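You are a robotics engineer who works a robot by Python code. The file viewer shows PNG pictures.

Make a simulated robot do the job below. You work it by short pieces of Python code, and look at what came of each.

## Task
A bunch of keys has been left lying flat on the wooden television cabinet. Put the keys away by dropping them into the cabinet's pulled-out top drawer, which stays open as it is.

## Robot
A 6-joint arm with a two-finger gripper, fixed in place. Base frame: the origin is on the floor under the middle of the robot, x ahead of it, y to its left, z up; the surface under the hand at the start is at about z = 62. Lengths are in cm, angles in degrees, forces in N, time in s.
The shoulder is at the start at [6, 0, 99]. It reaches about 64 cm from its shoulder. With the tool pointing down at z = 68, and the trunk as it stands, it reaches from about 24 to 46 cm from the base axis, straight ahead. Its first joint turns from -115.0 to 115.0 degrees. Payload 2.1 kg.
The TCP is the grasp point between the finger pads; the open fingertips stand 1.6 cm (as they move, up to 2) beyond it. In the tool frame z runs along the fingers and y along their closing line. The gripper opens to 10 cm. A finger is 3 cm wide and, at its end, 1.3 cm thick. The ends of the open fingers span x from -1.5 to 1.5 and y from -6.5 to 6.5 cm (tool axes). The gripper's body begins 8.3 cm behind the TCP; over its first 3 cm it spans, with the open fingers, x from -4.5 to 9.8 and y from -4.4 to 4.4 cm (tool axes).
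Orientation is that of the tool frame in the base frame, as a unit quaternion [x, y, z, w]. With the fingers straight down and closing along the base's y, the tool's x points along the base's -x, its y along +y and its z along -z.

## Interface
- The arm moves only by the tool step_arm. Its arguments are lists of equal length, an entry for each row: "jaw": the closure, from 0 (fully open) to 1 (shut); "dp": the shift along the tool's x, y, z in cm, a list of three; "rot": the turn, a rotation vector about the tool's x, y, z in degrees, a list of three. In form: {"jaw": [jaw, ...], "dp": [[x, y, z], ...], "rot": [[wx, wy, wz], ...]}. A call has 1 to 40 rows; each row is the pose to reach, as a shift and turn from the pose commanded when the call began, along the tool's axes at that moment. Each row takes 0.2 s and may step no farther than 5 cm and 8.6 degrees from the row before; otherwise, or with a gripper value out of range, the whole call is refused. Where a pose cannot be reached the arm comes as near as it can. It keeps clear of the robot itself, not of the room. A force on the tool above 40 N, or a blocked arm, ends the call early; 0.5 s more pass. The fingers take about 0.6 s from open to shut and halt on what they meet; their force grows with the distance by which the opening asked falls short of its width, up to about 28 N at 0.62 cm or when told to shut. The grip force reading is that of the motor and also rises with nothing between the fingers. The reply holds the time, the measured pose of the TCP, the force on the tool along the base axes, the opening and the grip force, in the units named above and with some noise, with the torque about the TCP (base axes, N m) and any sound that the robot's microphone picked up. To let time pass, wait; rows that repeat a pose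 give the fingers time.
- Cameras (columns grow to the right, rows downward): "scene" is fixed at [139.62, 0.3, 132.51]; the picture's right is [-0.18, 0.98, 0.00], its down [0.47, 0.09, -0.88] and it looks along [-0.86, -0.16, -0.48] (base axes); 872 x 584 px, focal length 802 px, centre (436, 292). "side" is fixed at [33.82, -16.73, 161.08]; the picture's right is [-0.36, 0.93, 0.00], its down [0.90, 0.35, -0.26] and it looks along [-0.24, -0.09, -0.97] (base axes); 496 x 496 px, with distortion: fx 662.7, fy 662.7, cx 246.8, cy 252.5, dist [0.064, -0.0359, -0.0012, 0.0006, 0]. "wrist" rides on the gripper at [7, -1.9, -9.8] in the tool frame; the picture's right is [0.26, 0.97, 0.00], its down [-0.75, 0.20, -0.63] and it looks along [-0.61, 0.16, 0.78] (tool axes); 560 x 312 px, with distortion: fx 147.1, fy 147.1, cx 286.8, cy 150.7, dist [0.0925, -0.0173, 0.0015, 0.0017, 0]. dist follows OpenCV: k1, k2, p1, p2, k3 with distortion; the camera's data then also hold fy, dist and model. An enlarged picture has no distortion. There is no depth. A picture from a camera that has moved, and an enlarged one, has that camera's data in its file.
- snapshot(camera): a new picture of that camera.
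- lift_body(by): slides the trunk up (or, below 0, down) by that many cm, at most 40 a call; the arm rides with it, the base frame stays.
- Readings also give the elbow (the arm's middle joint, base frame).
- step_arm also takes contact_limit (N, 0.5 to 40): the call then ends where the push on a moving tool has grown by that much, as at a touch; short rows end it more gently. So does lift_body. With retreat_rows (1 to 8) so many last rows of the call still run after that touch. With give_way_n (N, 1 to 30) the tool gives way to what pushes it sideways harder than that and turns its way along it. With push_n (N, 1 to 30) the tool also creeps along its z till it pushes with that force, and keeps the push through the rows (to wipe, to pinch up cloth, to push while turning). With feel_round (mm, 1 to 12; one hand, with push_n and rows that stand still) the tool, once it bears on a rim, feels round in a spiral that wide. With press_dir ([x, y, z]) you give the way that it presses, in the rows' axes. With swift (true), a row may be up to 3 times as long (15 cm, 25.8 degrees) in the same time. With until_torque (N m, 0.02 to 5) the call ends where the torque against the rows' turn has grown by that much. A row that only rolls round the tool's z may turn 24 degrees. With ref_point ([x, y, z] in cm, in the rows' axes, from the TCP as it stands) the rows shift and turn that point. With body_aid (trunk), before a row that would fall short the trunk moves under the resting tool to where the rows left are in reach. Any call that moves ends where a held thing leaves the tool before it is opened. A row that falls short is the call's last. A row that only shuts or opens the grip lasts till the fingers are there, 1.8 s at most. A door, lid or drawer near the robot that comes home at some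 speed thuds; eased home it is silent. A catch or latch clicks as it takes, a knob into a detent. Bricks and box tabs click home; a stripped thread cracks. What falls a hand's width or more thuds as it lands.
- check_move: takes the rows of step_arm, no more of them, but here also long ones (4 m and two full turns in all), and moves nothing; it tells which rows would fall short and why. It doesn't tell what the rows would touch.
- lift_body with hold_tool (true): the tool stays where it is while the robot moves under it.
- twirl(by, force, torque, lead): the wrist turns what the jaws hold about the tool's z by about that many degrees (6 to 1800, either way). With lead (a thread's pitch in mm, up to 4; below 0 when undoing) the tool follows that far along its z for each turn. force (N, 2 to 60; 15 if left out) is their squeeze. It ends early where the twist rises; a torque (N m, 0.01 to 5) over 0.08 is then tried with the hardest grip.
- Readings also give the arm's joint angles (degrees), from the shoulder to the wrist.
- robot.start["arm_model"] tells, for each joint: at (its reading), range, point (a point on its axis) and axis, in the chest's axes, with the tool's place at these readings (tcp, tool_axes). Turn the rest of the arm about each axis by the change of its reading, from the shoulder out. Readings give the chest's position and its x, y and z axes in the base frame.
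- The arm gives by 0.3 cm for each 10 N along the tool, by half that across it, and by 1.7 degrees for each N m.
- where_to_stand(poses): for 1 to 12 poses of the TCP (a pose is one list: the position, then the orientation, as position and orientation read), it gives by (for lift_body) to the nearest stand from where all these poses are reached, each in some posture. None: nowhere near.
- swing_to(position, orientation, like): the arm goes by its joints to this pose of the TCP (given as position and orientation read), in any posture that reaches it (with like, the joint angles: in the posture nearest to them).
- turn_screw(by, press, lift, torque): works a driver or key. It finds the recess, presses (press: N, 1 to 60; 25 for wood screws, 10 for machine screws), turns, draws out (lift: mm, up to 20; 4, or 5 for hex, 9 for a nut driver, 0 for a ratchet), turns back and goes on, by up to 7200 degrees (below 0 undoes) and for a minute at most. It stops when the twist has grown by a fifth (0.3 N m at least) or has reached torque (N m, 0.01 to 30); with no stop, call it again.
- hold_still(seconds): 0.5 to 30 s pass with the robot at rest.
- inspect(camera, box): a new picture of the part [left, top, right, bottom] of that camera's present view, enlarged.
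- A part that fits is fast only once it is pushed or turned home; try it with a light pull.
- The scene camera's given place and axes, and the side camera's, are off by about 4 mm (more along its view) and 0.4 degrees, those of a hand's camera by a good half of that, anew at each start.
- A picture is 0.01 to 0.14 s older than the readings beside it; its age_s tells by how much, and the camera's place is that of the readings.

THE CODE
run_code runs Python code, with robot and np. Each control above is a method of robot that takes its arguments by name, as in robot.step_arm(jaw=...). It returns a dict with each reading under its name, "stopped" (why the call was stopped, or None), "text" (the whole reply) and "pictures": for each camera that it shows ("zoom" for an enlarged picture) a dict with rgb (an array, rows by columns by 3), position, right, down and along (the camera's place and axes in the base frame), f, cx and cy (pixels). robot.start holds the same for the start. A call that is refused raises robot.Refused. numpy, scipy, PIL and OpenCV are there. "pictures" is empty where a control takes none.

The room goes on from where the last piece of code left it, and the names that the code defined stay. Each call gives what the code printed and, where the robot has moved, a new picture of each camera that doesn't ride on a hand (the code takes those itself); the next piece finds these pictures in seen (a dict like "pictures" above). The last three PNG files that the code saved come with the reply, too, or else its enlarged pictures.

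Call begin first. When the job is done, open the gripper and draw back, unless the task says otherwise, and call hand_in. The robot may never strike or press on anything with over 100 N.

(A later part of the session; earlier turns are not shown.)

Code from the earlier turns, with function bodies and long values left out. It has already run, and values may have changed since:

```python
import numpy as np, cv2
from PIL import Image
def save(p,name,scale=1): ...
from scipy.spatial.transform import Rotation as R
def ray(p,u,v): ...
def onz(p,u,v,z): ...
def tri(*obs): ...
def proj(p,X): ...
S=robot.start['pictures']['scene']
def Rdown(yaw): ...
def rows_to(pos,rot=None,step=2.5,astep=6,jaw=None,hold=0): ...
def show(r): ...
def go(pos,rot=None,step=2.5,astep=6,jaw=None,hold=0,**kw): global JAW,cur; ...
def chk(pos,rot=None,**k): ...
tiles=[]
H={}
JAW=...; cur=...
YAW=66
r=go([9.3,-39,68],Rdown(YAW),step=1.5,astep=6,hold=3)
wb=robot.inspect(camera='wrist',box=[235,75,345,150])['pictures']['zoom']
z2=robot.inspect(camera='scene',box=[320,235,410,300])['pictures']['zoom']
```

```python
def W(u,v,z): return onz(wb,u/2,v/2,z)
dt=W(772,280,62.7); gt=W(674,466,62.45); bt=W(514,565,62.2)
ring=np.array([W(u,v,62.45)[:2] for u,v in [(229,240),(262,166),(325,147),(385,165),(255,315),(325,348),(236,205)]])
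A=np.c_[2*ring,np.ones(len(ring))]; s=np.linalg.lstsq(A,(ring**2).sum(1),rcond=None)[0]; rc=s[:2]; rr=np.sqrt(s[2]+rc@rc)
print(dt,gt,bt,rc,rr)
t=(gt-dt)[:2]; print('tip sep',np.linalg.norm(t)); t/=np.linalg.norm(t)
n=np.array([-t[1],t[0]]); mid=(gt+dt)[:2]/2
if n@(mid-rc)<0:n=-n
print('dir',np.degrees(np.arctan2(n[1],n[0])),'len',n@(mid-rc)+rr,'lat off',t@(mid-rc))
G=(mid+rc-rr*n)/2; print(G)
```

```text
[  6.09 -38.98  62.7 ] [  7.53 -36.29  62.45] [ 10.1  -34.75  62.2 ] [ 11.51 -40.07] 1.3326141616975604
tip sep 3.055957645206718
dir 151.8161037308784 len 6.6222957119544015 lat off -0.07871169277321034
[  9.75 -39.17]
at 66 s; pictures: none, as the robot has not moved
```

```python
YAW=61.8
r=go([*G,65.5],Rdown(YAW),step=0.7,jaw=0.17,hold=3)
r=go([*G,63.2],Rdown(YAW),step=0.1,contact_limit=2.5)
wb=robot.inspect(camera='wrist',box=[220,95,360,185])['pictures']['zoom']; save(wb,'wb.png',2)
z2=robot.inspect(camera='scene',box=[320,235,410,300])['pictures']['zoom']; save(z2,'z2.png')
```

```text
{'stopped': None, 'time_s': 67.4, 'position': [9.86, -39.16, 65.35], 'orientation': [-0.511, 0.86, -0.002, -0.001], 'wrist_force': [0.4, 0.1, -0.3], 'moment': [-0.03, 0.02, 0.0], 'opening': 8.34, 'grip_force': 0.0, 'joint angles': [84.4, 59.4, 0.0, 60.2, -0.1, 60.1, -145.9], 'elbow': [7.94, -20.43, 94.73], 'chest position': [0.03, 0.02, 86.19]}
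{'stopped': "stopped in row 18: the force on the tool changed by as much as was asked; the commanded pose now lies on the row's line, as far along as the tool got", 'time_s': 71.5, 'position': [9.59, -39.39, 63.89], 'orientation': [-0.514, 0.858, 0.0, 0.0], 'wrist_force': [0.0, 0.4, 0.6], 'moment': [-0.01, -0.01, 0.05], 'opening': 8.34, 'grip_force': 0.0, 'joint angles': [84.5, 62.1, 0.0, 59.3, -0.1, 58.6, -146.3], 'elbow': [8.04, -20.53, 93.84], 'chest position': [0.03, 0.03, 86.19]}
at 72 s; pictures: scene, side, wb.png, z2.png
```

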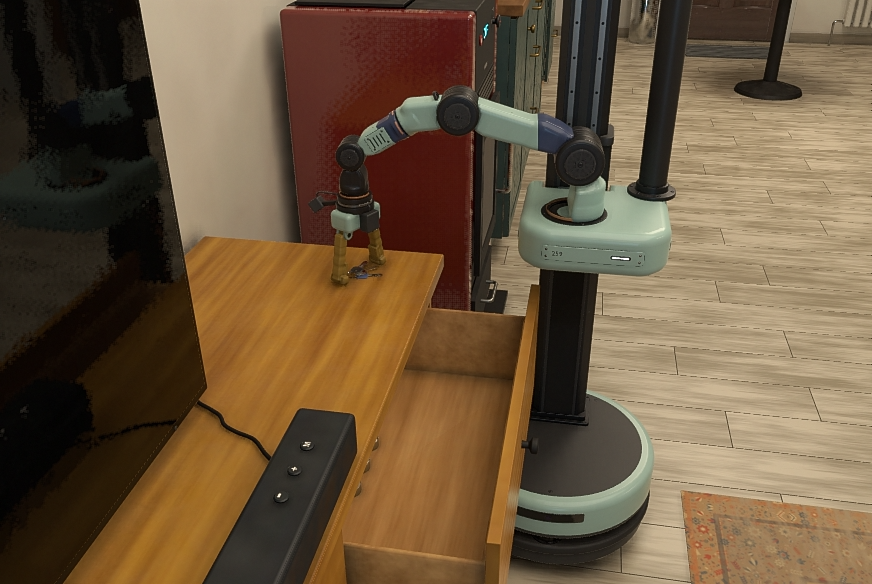

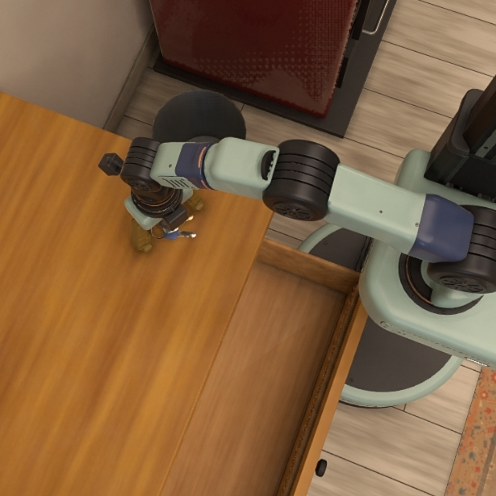

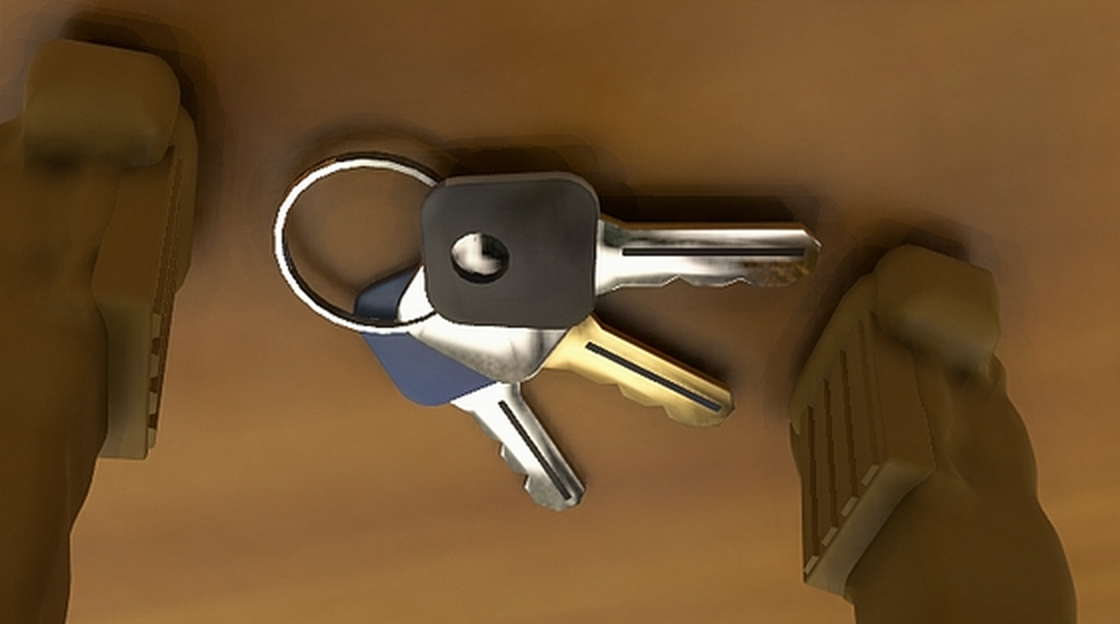

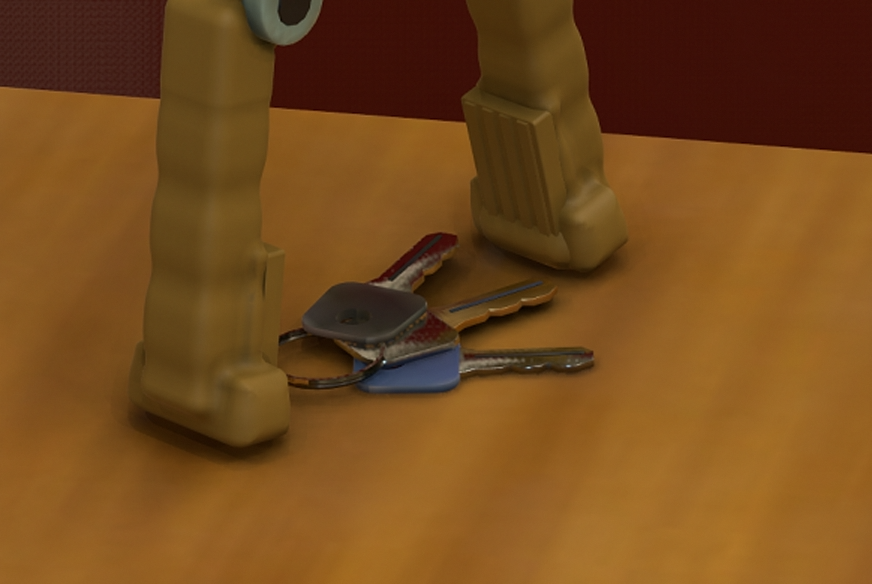

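```python
Rt=R.from_quat(cur['orientation']); p0=np.array(cur['position'])
for n,a in [('dark tip',(822,245,62.7)),('gold tip',(730,414,62.45)),('ring',(274,235,62.45))]:
    print(n,Rt.inv().apply(W(*a)-p0))
def jaw(j,dz=0):
    global cur,JAW
    r=robot.step_arm(jaw=[j],dp=[[0,0,dz]],rot=[[0,0,0]]); cur=r; JAW=j
    print(j,{k:r.get(k) for k in ['stopped','position','wrist_force','opening','grip_force']}); return r
r=jaw(0.27)
r=jaw(0.31)
wb=robot.inspect(camera='wrist',box=[220,95,360,185])['pictures']['zoom']; save(wb,'wb.png',2)
z2=robot.inspect(camera='scene',box=[330,245,400,292])['pictures']['zoom']; save(z2,'z2.png')
```

```text
dark tip [1.47 3.27 1.19]
gold tip [-1.57  3.31  1.44]
ring [-0.29 -3.28  1.44]
0.27 {'stopped': None, 'position': [9.71, -39.23, 63.95], 'wrist_force': [-0.3, 0.0, 2.2], 'opening': 7.36, 'grip_force': 1.1}
0.31 {'stopped': None, 'position': [9.71, -39.2, 63.99], 'wrist_force': [-0.2, 0.9, 3.5], 'opening': 6.64, 'grip_force': 0.1}
at 73 s; pictures: scene, side, wb.png, z2.png
```

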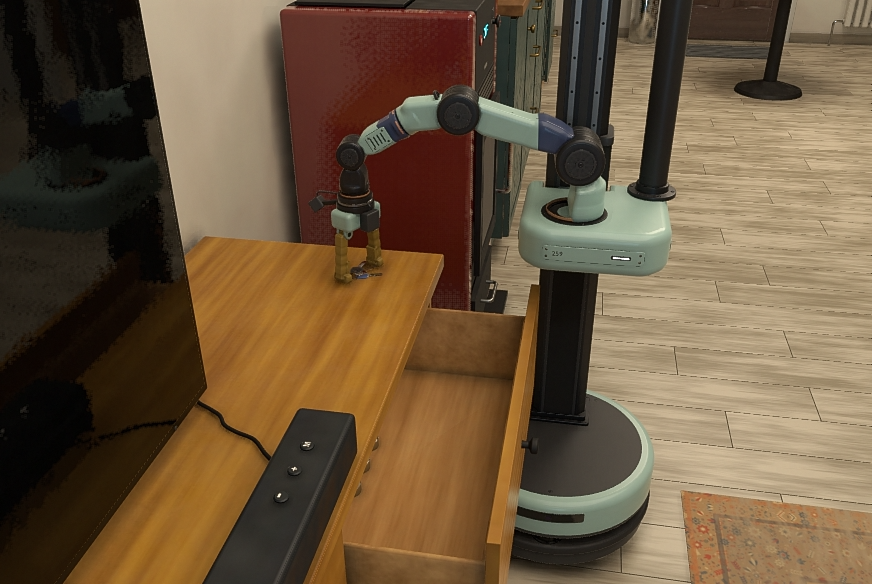

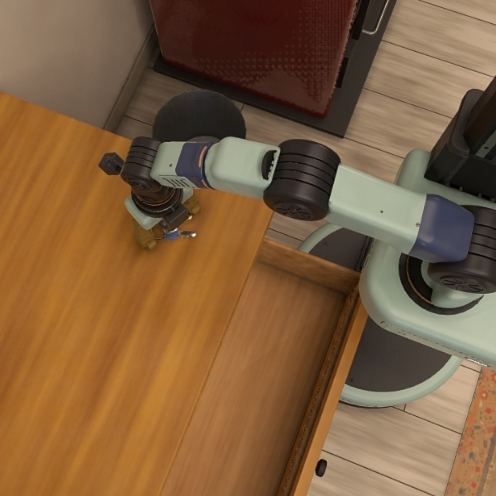

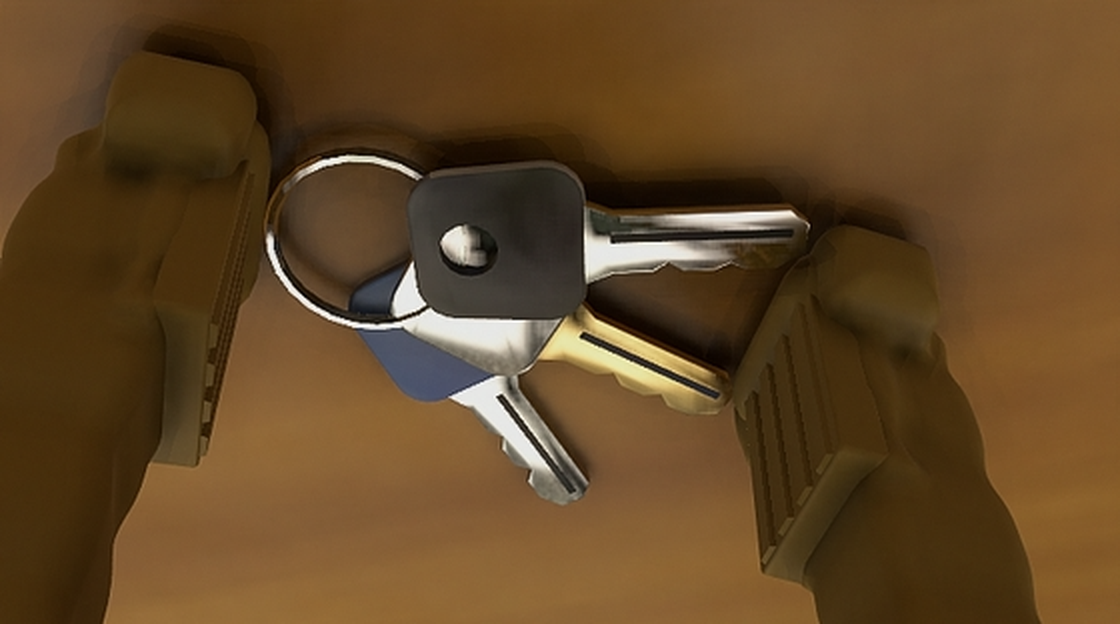

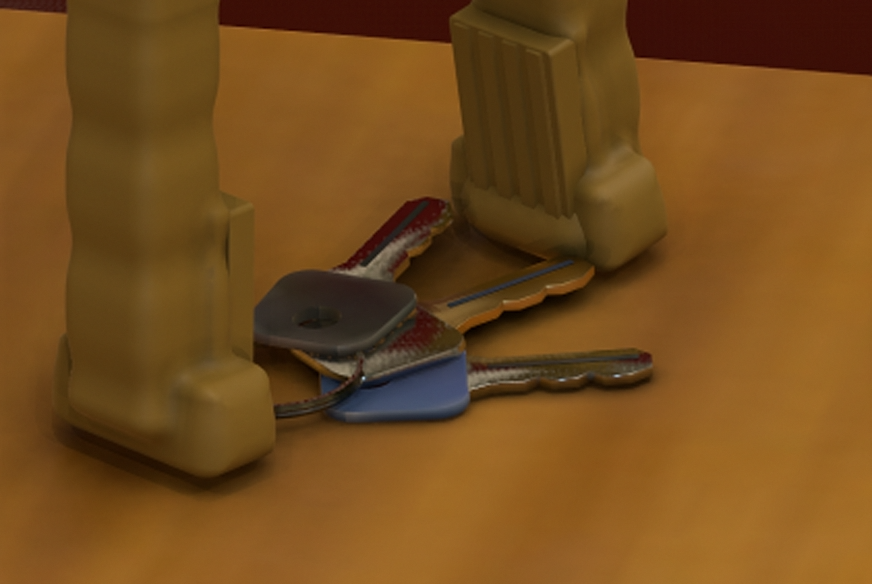

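```python
r=jaw(0.385)
r=robot.hold_still(seconds=0.6); cur=r; show(r)
wb=robot.inspect(camera='wrist',box=[220,95,360,185])['pictures']['zoom']; save(wb,'wb.png',2)
z2=robot.inspect(camera='scene',box=[330,245,400,292])['pictures']['zoom']; save(z2,'z2.png')
```

```text
0.385 {'stopped': None, 'position': [9.69, -39.32, 64.32], 'wrist_force': [-1.8, 0.6, 12.4], 'opening': 5.97, 'grip_force': 3.4}
{'stopped': None, 'time_s': 74.1, 'position': [9.7, -39.32, 64.32], 'orientation': [-0.513, 0.858, -0.007, 0.002], 'wrist_force': [-2.1, 0.6, 11.5], 'moment': [-0.16, -0.38, 0.02], 'opening': 5.97, 'grip_force': 4.1, 'joint angles': [84.9, 61.0, 0.0, 60.3, 0.7, 58.2, -147.0], 'elbow': [7.93, -20.78, 94.15], 'chest position': [-0.06, 0.21, 86.32]}
at 74 s; pictures: scene, side, wb.png, z2.png
```

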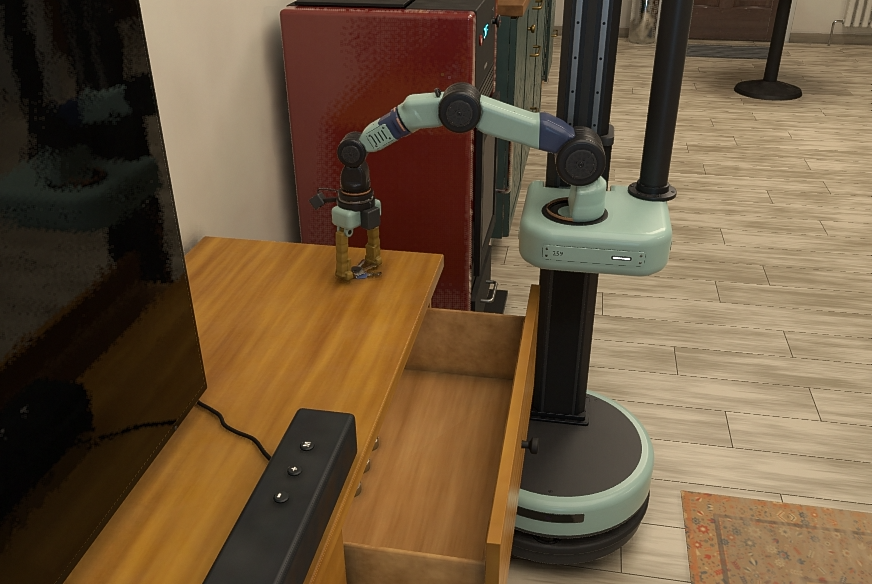

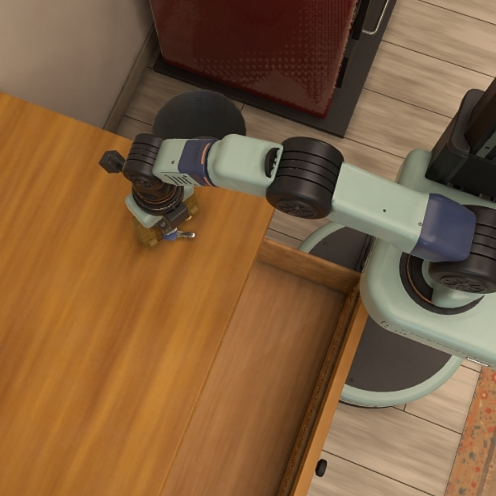

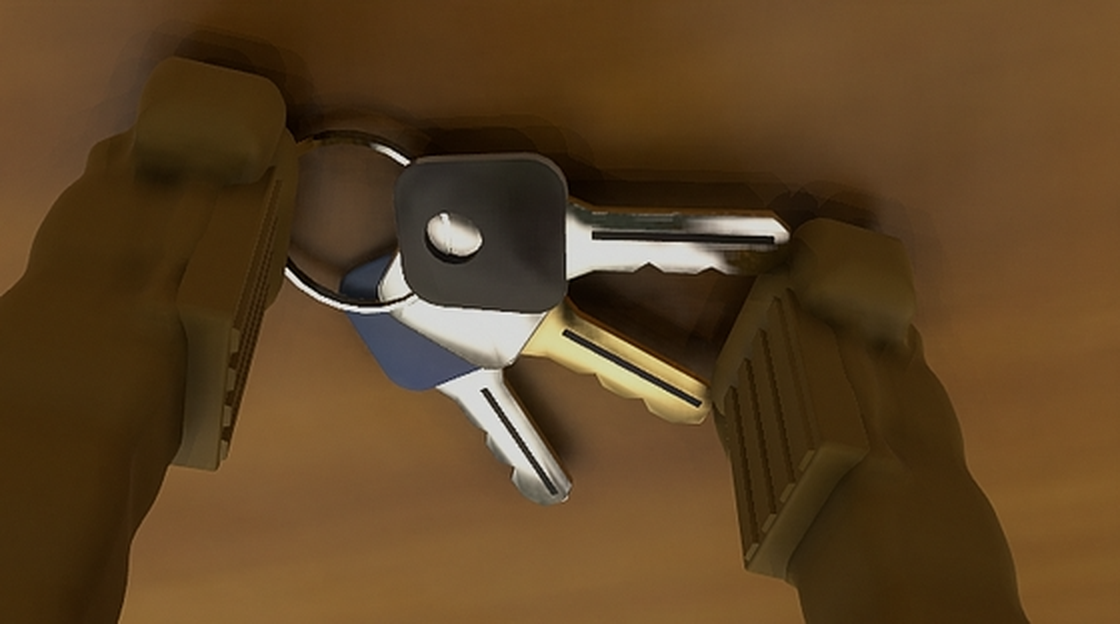

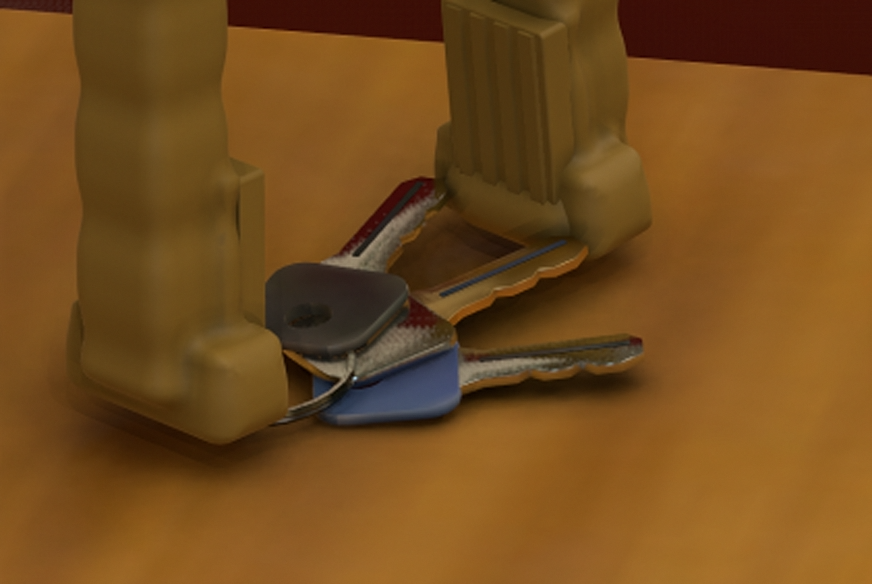

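```python
r=robot.step_arm(jaw=[0.385,0.3,0.2,0.2,0.2,0.2],dp=[[0,0,-z] for z in (0.1,0.25,0.35,1,2,4)],rot=[[0,0,0]]*6); cur=r; JAW=0.2; show(r)
r=go([9.7,-39.2,68],Rdown(-30),step=1.5,astep=7)
r=go([9.7,-39.2,68],Rdown(-118.2),step=1.5,astep=7,hold=3)
wb=robot.inspect(camera='wrist',box=[235,75,345,160])['pictures']['zoom']; save(wb,'wb.png',2)
w=robot.snapshot(camera='wrist')['pictures']['wrist']; save(w,'w.png',2)
```

```text
{'stopped': None, 'time_s': 75.8, 'position': [9.64, -39.44, 67.83], 'orientation': [-0.512, 0.859, 0.0, 0.001], 'wrist_force': [-0.3, 0.1, 0.1], 'moment': [-0.01, -0.03, -0.01], 'opening': 8.0, 'grip_force': 0.1, 'joint angles': [84.6, 56.9, 0.0, 57.6, 0.1, 65.5, -146.4], 'elbow': [7.99, -19.83, 95.71], 'chest position': [-0.02, 0.03, 86.25]}
{'stopped': None, 'time_s': 79.2, 'position': [9.74, -39.07, 68.09], 'orientation': [0.256, 0.967, 0.002, -0.002], 'wrist_force': [-0.5, -0.7, -0.1], 'moment': [-0.01, -0.02, -0.02], 'opening': 8.0, 'grip_force': 0.0, 'joint angles': [84.5, 55.9, 0.0, 59.6, -0.1, 64.8, -54.8], 'elbow': [7.82, -19.89, 95.86], 'chest position': [-0.02, 0.04, 86.25]}
{'stopped': None, 'time_s': 82.5, 'position': [9.62, -39.12, 68.03], 'orientation': [0.858, 0.514, 0.001, 0.002], 'wrist_force': [-0.1, 0.1, 0.4], 'moment': [0.02, 0.02, 0.01], 'opening': 8.0, 'grip_force': 0.1, 'joint angles': [84.6, 55.9, 0.0, 59.8, 0.1, 64.2, 33.5], 'elbow': [7.82, -19.89, 95.86], 'chest position': [-0.02, 0.04, 86.25]}
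at 83 s; pictures: scene, side, wb.png, w.png
```

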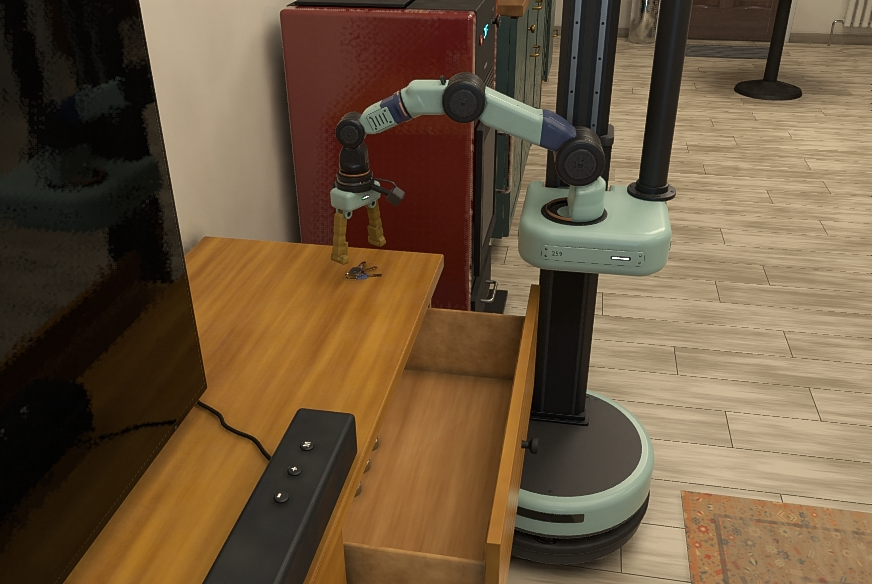

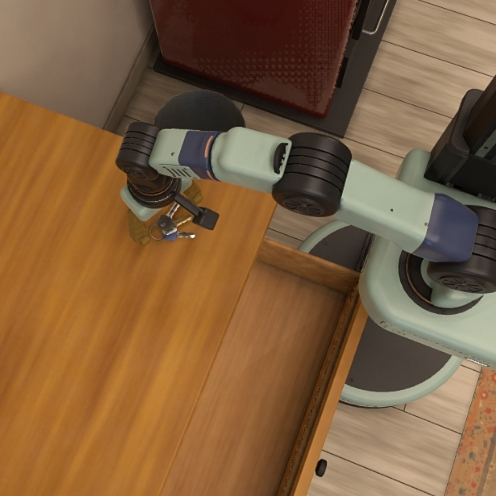

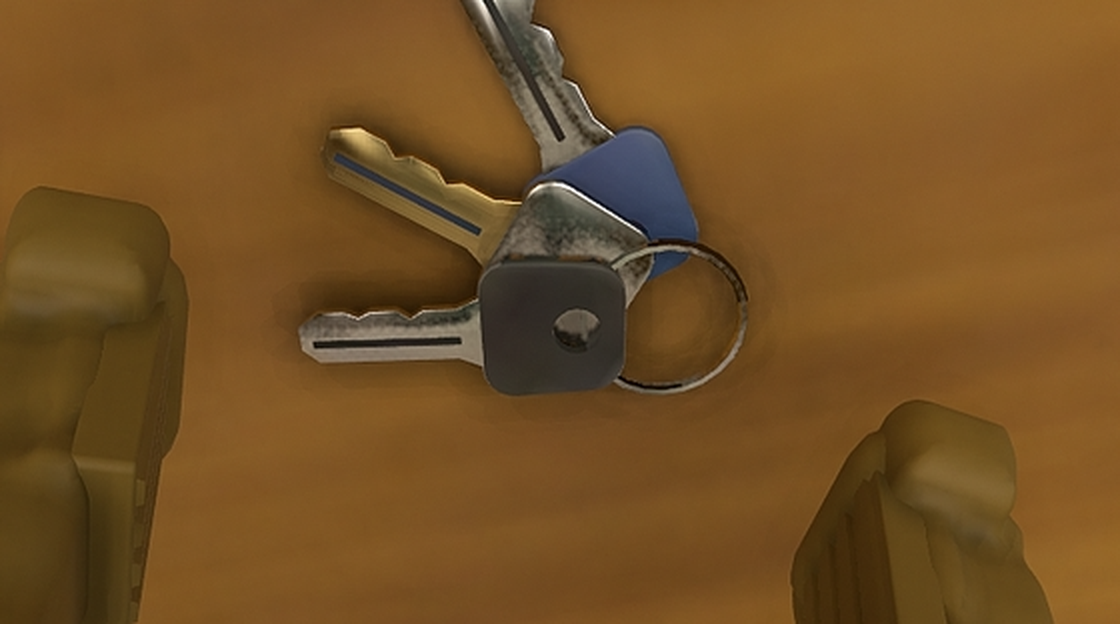

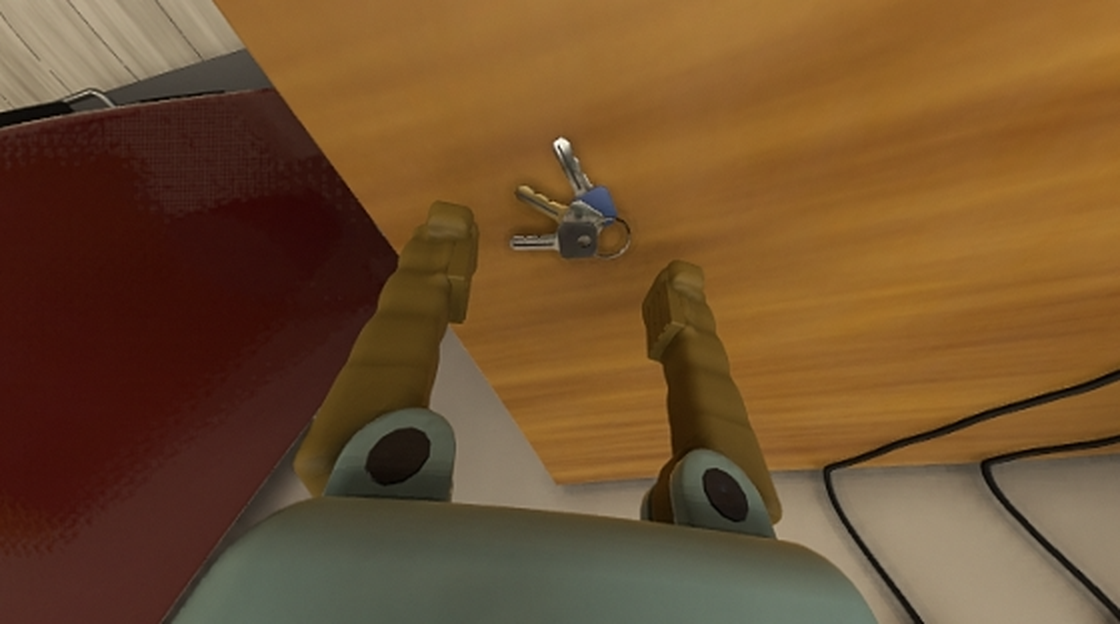

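```python
dt=W(299,338,62.7); gt=W(326,146,62.45)
ring=np.array([W(u,v,62.45)[:2] for u,v in [(748,312),(725,260),(668,240),(725,370),(665,393),(618,383)]])
A=np.c_[2*ring,np.ones(len(ring))]; s=np.linalg.lstsq(A,(ring**2).sum(1),rcond=None)[0]; rc=s[:2]; rr=np.sqrt(s[2]+rc@rc)
print(dt,gt,rc,rr)
t=(gt-dt)[:2]; print('tip sep',np.linalg.norm(t)); t/=np.linalg.norm(t)
n=np.array([-t[1],t[0]]); mid=(gt+dt)[:2]/2
if n@(mid-rc)<0:n=-n
ang=np.degrees(np.arctan2(n[1],n[0]))
print('dir',ang,'len',n@(mid-rc)+rr,'lat off',t@(mid-rc))
G=(mid+rc-rr*n)/2; print(G)
YAW=ang-270
assert abs(YAW+118)<10 and np.linalg.norm(G-[9.7,-39.2])<0.8
r=go([*G,65.2],Rdown(YAW),step=0.7,hold=3)
r=go([*G,64.05],Rdown(YAW),step=0.15,contact_limit=2.5)
wb=robot.inspect(camera='wrist',box=[220,85,360,185])['pictures']['zoom']; save(wb,'wb.png',2)
```

```text
[  6.01 -38.95  62.7 ] [  7.35 -36.39  62.45] [ 11.48 -40.09] 1.2829902243654945
tip sep 2.889527085269765
dir 152.52513515127274 len 6.656092680904107 lat off -0.0670683048108424
[  9.65 -39.18]
{'stopped': None, 'time_s': 84.2, 'position': [9.89, -39.22, 64.96], 'orientation': [0.855, 0.519, 0.0, 0.0], 'wrist_force': [0.8, 0.6, 0.8], 'moment': [-0.01, 0.02, -0.01], 'opening': 8.0, 'grip_force': 0.0, 'joint angles': [84.5, 59.9, 0.0, 60.1, 0.1, 59.9, 33.0], 'elbow': [7.93, -20.0, 94.16], 'chest position': [-0.02, 0.04, 86.25]}
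{'stopped': None, 'time_s': 86.0, 'position': [9.46, -39.18, 64.24], 'orientation': [0.855, 0.519, 0.0, 0.0], 'wrist_force': [-0.2, -0.1, 0.0], 'moment': [-0.03, 0.0, 0.02], 'opening': 8.0, 'grip_force': 0.1, 'joint angles': [85.0, 60.9, 0.0, 60.5, 0.1, 58.5, 32.5], 'elbow': [7.98, -20.3, 94.33], 'chest position': [-0.02, 0.04, 86.25]}
at 86 s; pictures: scene, side, wb.png
```

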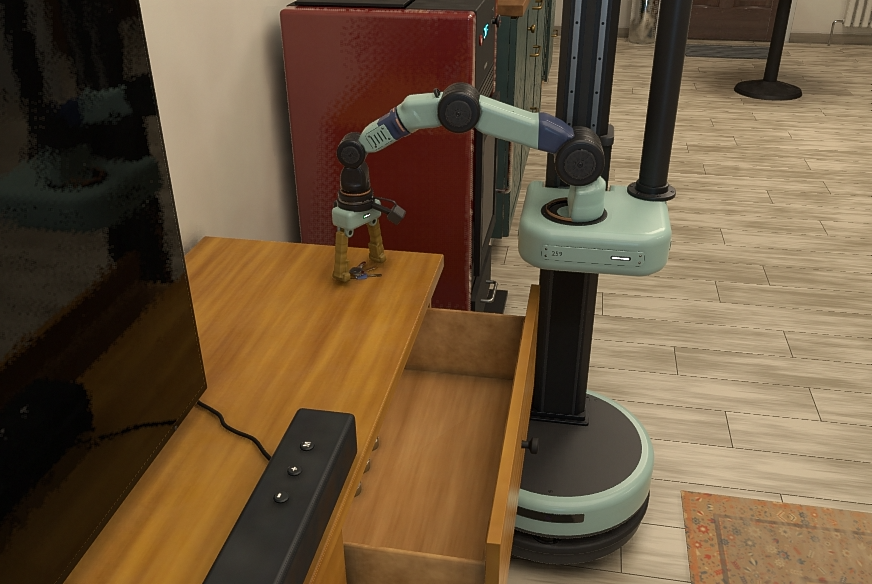

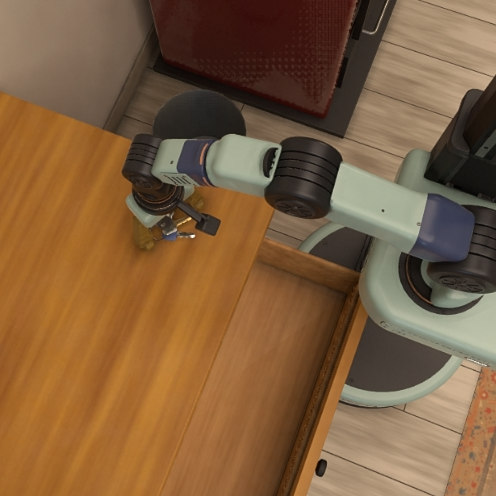

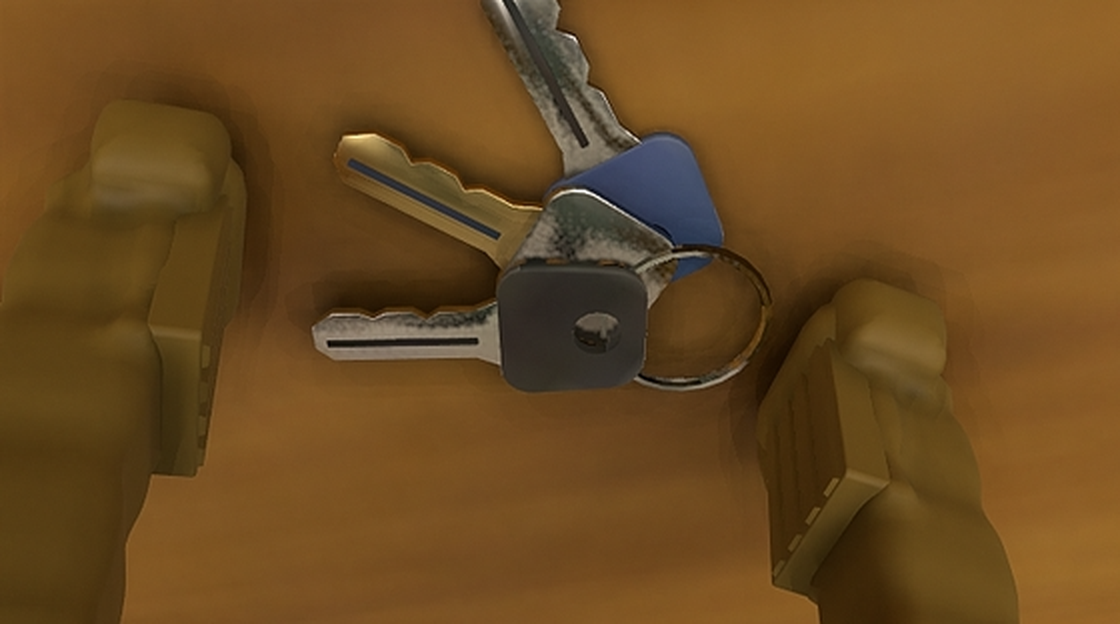

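```python
def path(poses,jaw_=None,**kw):
    global cur,JAW
    p0=np.array(cur['position']);R0=R.from_quat(cur['orientation'])
    j=JAW if jaw_ is None else jaw_
    dp=[R0.inv().apply(np.array(p)-p0).tolist() for p,_ in poses]
    rv=[np.degrees((R0.inv()*q).as_rotvec()).tolist() for _,q in poses]
    r=robot.step_arm(jaw=[j]*len(poses),dp=dp,rot=rv,**kw); cur=r; JAW=j; show(r); return r
ZP=64.02
r=go([*G,ZP],Rdown(YAW),step=0.15,jaw=0.27,hold=2)
h0=YAW+90; RAD=9.5
start=G+0.5*np.array([np.cos(np.radians(h0)),np.sin(np.radians(h0))])
C=start+RAD*np.array([-np.sin(np.radians(h0)),np.cos(np.radians(h0))])
def arc(h): return ([*(C+RAD*np.array([np.sin(np.radians(h)),-np.cos(np.radians(h))])),ZP],Rdown(h-90))
print(arc(103)[0])
r=path([arc(h) for h in np.linspace(h0,10,18)],contact_limit=10)
wb=robot.inspect(camera='wrist',box=[220,75,360,185])['pictures']['zoom']; save(wb,'wb.png',2)
```

```text
{'stopped': None, 'time_s': 86.9, 'position': [9.61, -39.26, 64.04], 'orientation': [0.855, 0.519, 0.0, 0.0], 'wrist_force': [-0.1, 0.3, -0.8], 'moment': [0.02, -0.01, 0.01], 'opening': 7.27, 'grip_force': 0.1, 'joint angles': [84.8, 61.2, 0.0, 60.5, 0.1, 58.2, 32.7], 'elbow': [8.09, -20.62, 94.14], 'chest position': [-0.02, 0.04, 86.25]}
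[np.float64(23.72998572804414), np.float64(-28.841822819734777), 64.02]
{'stopped': None, 'time_s': 91.2, 'position': [16.14, -40.26, 63.98], 'orientation': [0.643, 0.766, 0.0, -0.002], 'wrist_force': [-1.0, -0.1, 0.4], 'moment': [0.0, 0.02, -0.03], 'opening': 7.27, 'grip_force': 0.0, 'joint angles': [75.8, 71.9, 0.0, 38.4, -0.1, 69.8, 4.3], 'elbow': [10.99, -20.81, 89.98], 'chest position': [-0.03, 0.04, 86.25]}
at 91 s; pictures: scene, side, wb.png
```

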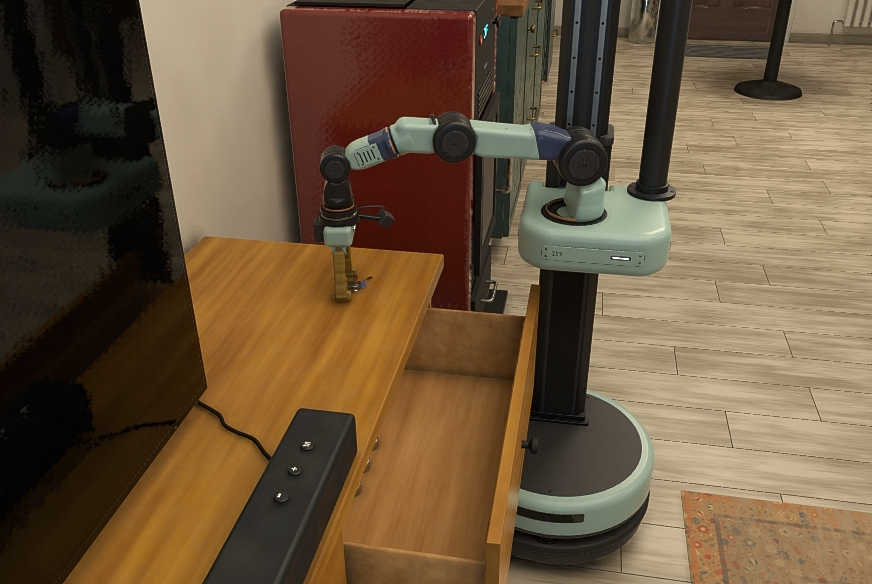

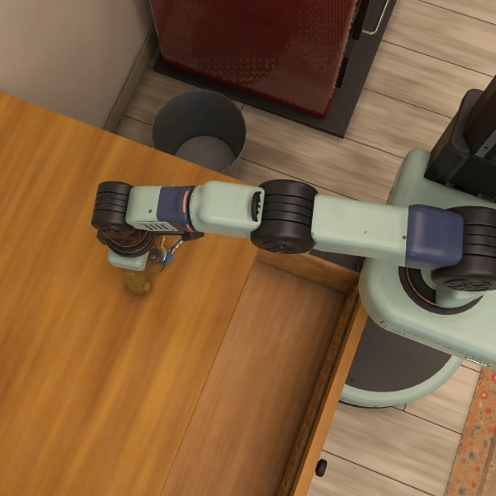

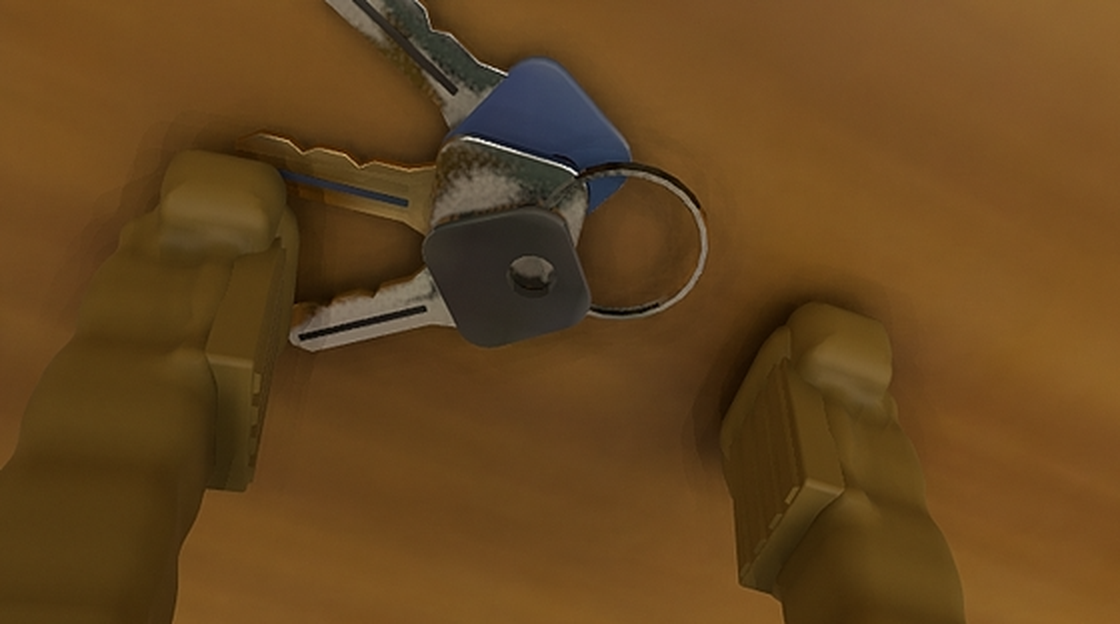

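```python
p=np.array(cur['position'])
r=path([([p[0]-0.3,p[1]-0.3,64.2],Rdown(-80)),([p[0]-0.4,p[1]-0.4,65],Rdown(-80)),([p[0]-0.4,p[1]-0.4,66.5],Rdown(-80)),([p[0]-0.4,p[1]-0.4,68],Rdown(-80))])
r=go([14,-39,68],Rdown(-170),step=1.5,astep=7,jaw=0.66,hold=3)
wb=robot.inspect(camera='wrist',box=[225,35,345,150])['pictures']['zoom']; save(wb,'wb.png',2)
w=robot.snapshot(camera='wrist')['pictures']['wrist']; save(w,'w.png',2)
```

```text
{'stopped': None, 'time_s': 92.6, 'position': [15.84, -40.6, 68.05], 'orientation': [0.643, 0.766, -0.001, -0.001], 'wrist_force': [0.2, 1.1, -0.3], 'moment': [0.0, 0.04, 0.02], 'opening': 7.27, 'grip_force': 0.0, 'joint angles': [76.4, 69.3, 0.0, 32.3, -0.1, 78.5, 3.6], 'elbow': [11.05, -20.9, 91.16], 'chest position': [-0.02, 0.05, 86.25]}
{'stopped': None, 'time_s': 95.9, 'position': [13.97, -39.05, 67.97], 'orientation': [0.996, 0.089, 0.001, 0.001], 'wrist_force': [-0.9, 0.0, -0.1], 'moment': [-0.01, -0.01, -0.01], 'opening': 3.34, 'grip_force': 0.0, 'joint angles': [78.5, 57.9, 0.0, 55.8, 0.1, 66.2, 91.3], 'elbow': [9.8, -19.96, 95.45], 'chest position': [-0.02, 0.05, 86.25]}
at 96 s; pictures: scene, side, wb.png, w.png
```

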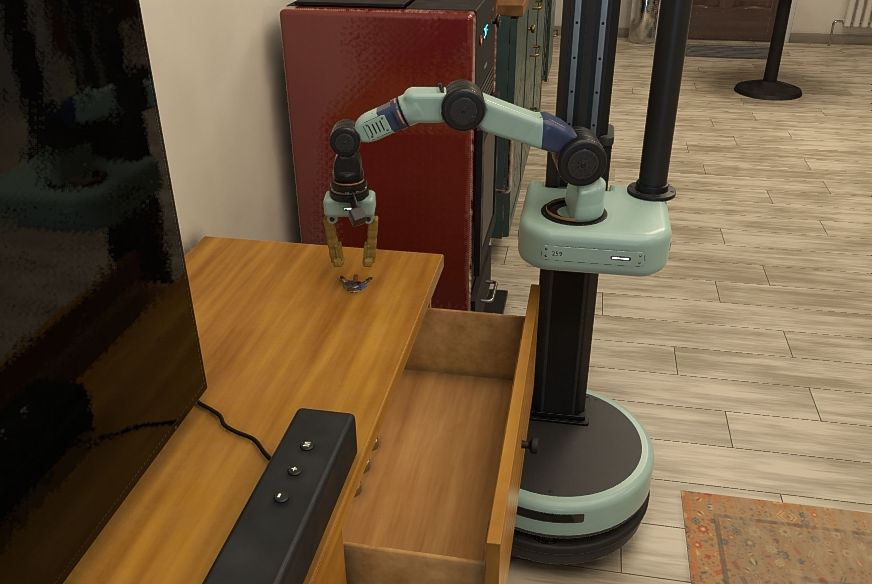

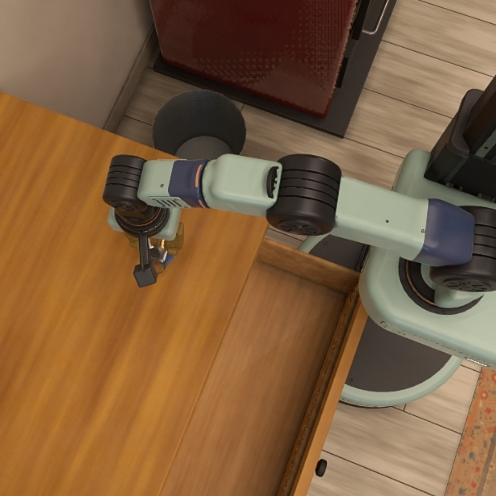

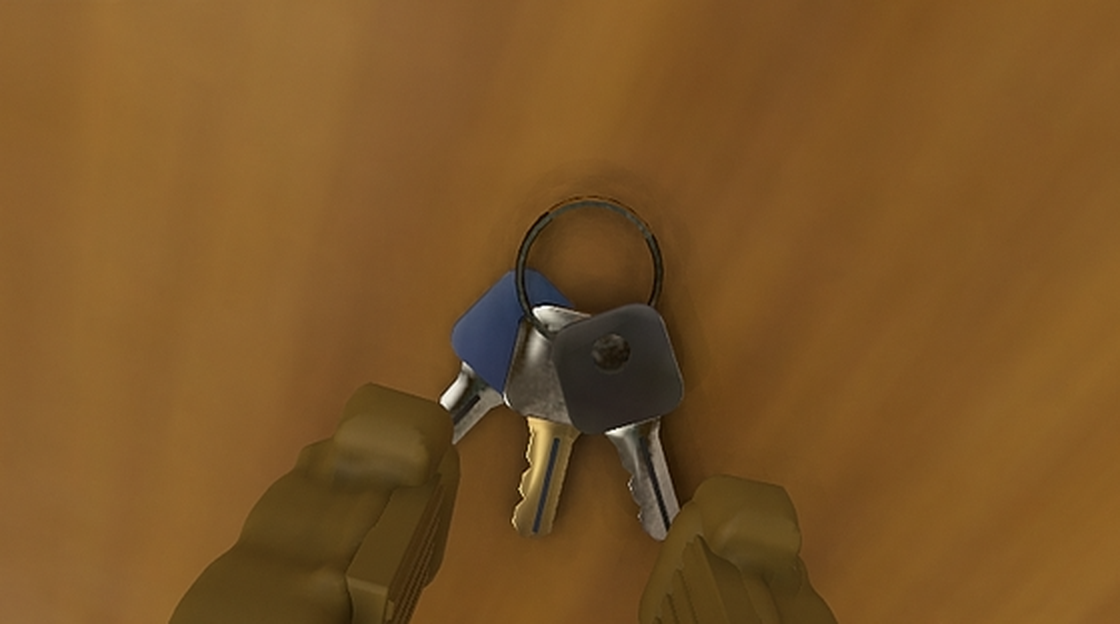

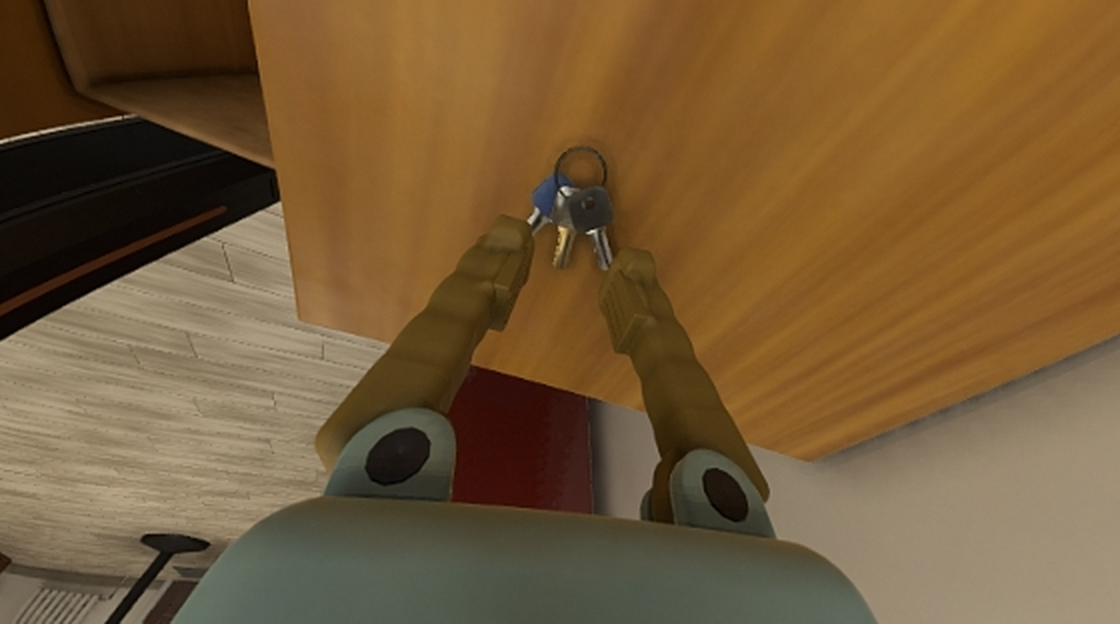

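```python
def circ(pts):
    ring=np.array(pts);A=np.c_[2*ring,np.ones(len(ring))]; s=np.linalg.lstsq(A,(ring**2).sum(1),rcond=None)[0]; return s[:2],np.sqrt(s[2]+s[:2]@s[:2])
rc,rr=circ([W(u,v,62.45)[:2] for u,v in [(592,196),(540,217),(516,270),(645,222),(663,270),(530,320)]])
gt=W(531,536,62.45); dt=W(666,540,62.7)
a=rc-gt[:2]; rho=np.degrees(np.arctan2(a[1],a[0])); a/=np.linalg.norm(a); l=np.array([-a[1],a[0]])
print(rc,rr,gt,dt,rho,'dark tip rel ring',a@(dt[:2]-rc),l@(dt[:2]-rc),'gold',a@(gt[:2]-rc))
for u,v in [(250,10),(272,160),(298,318)]: print('edge',onz(w,u/2,v/2,61.95))
B=rc+a*(a@(dt[:2]-rc)-1.5-0.6); print(B)
r=go([*B,66],Rdown(rho-180),step=0.8,hold=2)
r=go([*B,63.5],Rdown(rho-180),step=0.12,contact_limit=2.5)
wb=robot.inspect(camera='wrist',box=[225,40,355,170])['pictures']['zoom']; save(wb,'wb.png',2)
u,v=proj(S,[*rc,63]); z2=robot.inspect(camera='scene',box=[int(u-45),int(v-42),int(u+45),int(v+18)])['pictures']['zoom']; save(z2,'z2.png')
```

```text
[ 16.64 -38.2 ] 1.3030294728660172 [ 11.24 -39.42  62.45] [ 12.53 -42.03  62.7 ] 12.681141240209048 dark tip rel ring -4.855813214068591 -2.835093241804016 gold -5.536253487588947
edge [ 16.29 -24.99  61.95]
edge [ 10.69 -24.88  61.95]
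edge [ -0.32 -25.01  61.95]
[  9.86 -39.73]
{'stopped': None, 'time_s': 97.6, 'position': [9.7, -39.74, 65.99], 'orientation': [0.994, 0.109, 0.0, -0.001], 'wrist_force': [-0.1, 0.6, -0.1], 'moment': [-0.01, 0.0, 0.03], 'opening': 3.34, 'grip_force': 0.0, 'joint angles': [84.5, 60.8, 0.0, 55.9, 0.0, 63.4, 83.1], 'elbow': [8.26, -20.57, 94.38], 'chest position': [-0.02, 0.04, 86.25]}
{'stopped': "stopped in row 20: the force on the tool changed by as much as was asked; the commanded pose now lies on the row's line, as far along as the tool got", 'time_s': 102.0, 'position': [10.0, -39.61, 64.01], 'orientation': [0.994, 0.109, -0.001, 0.0], 'wrist_force': [-0.8, 0.2, 0.7], 'moment': [-0.05, -0.01, 0.02], 'opening': 3.34, 'grip_force': 0.0, 'joint angles': [84.2, 63.5, 0.0, 56.0, -0.1, 60.5, 83.4], 'elbow': [8.13, -20.65, 93.22], 'chest position': [-0.02, 0.05, 86.25]}
at 102 s; pictures: scene, side, wb.png, z2.png
```

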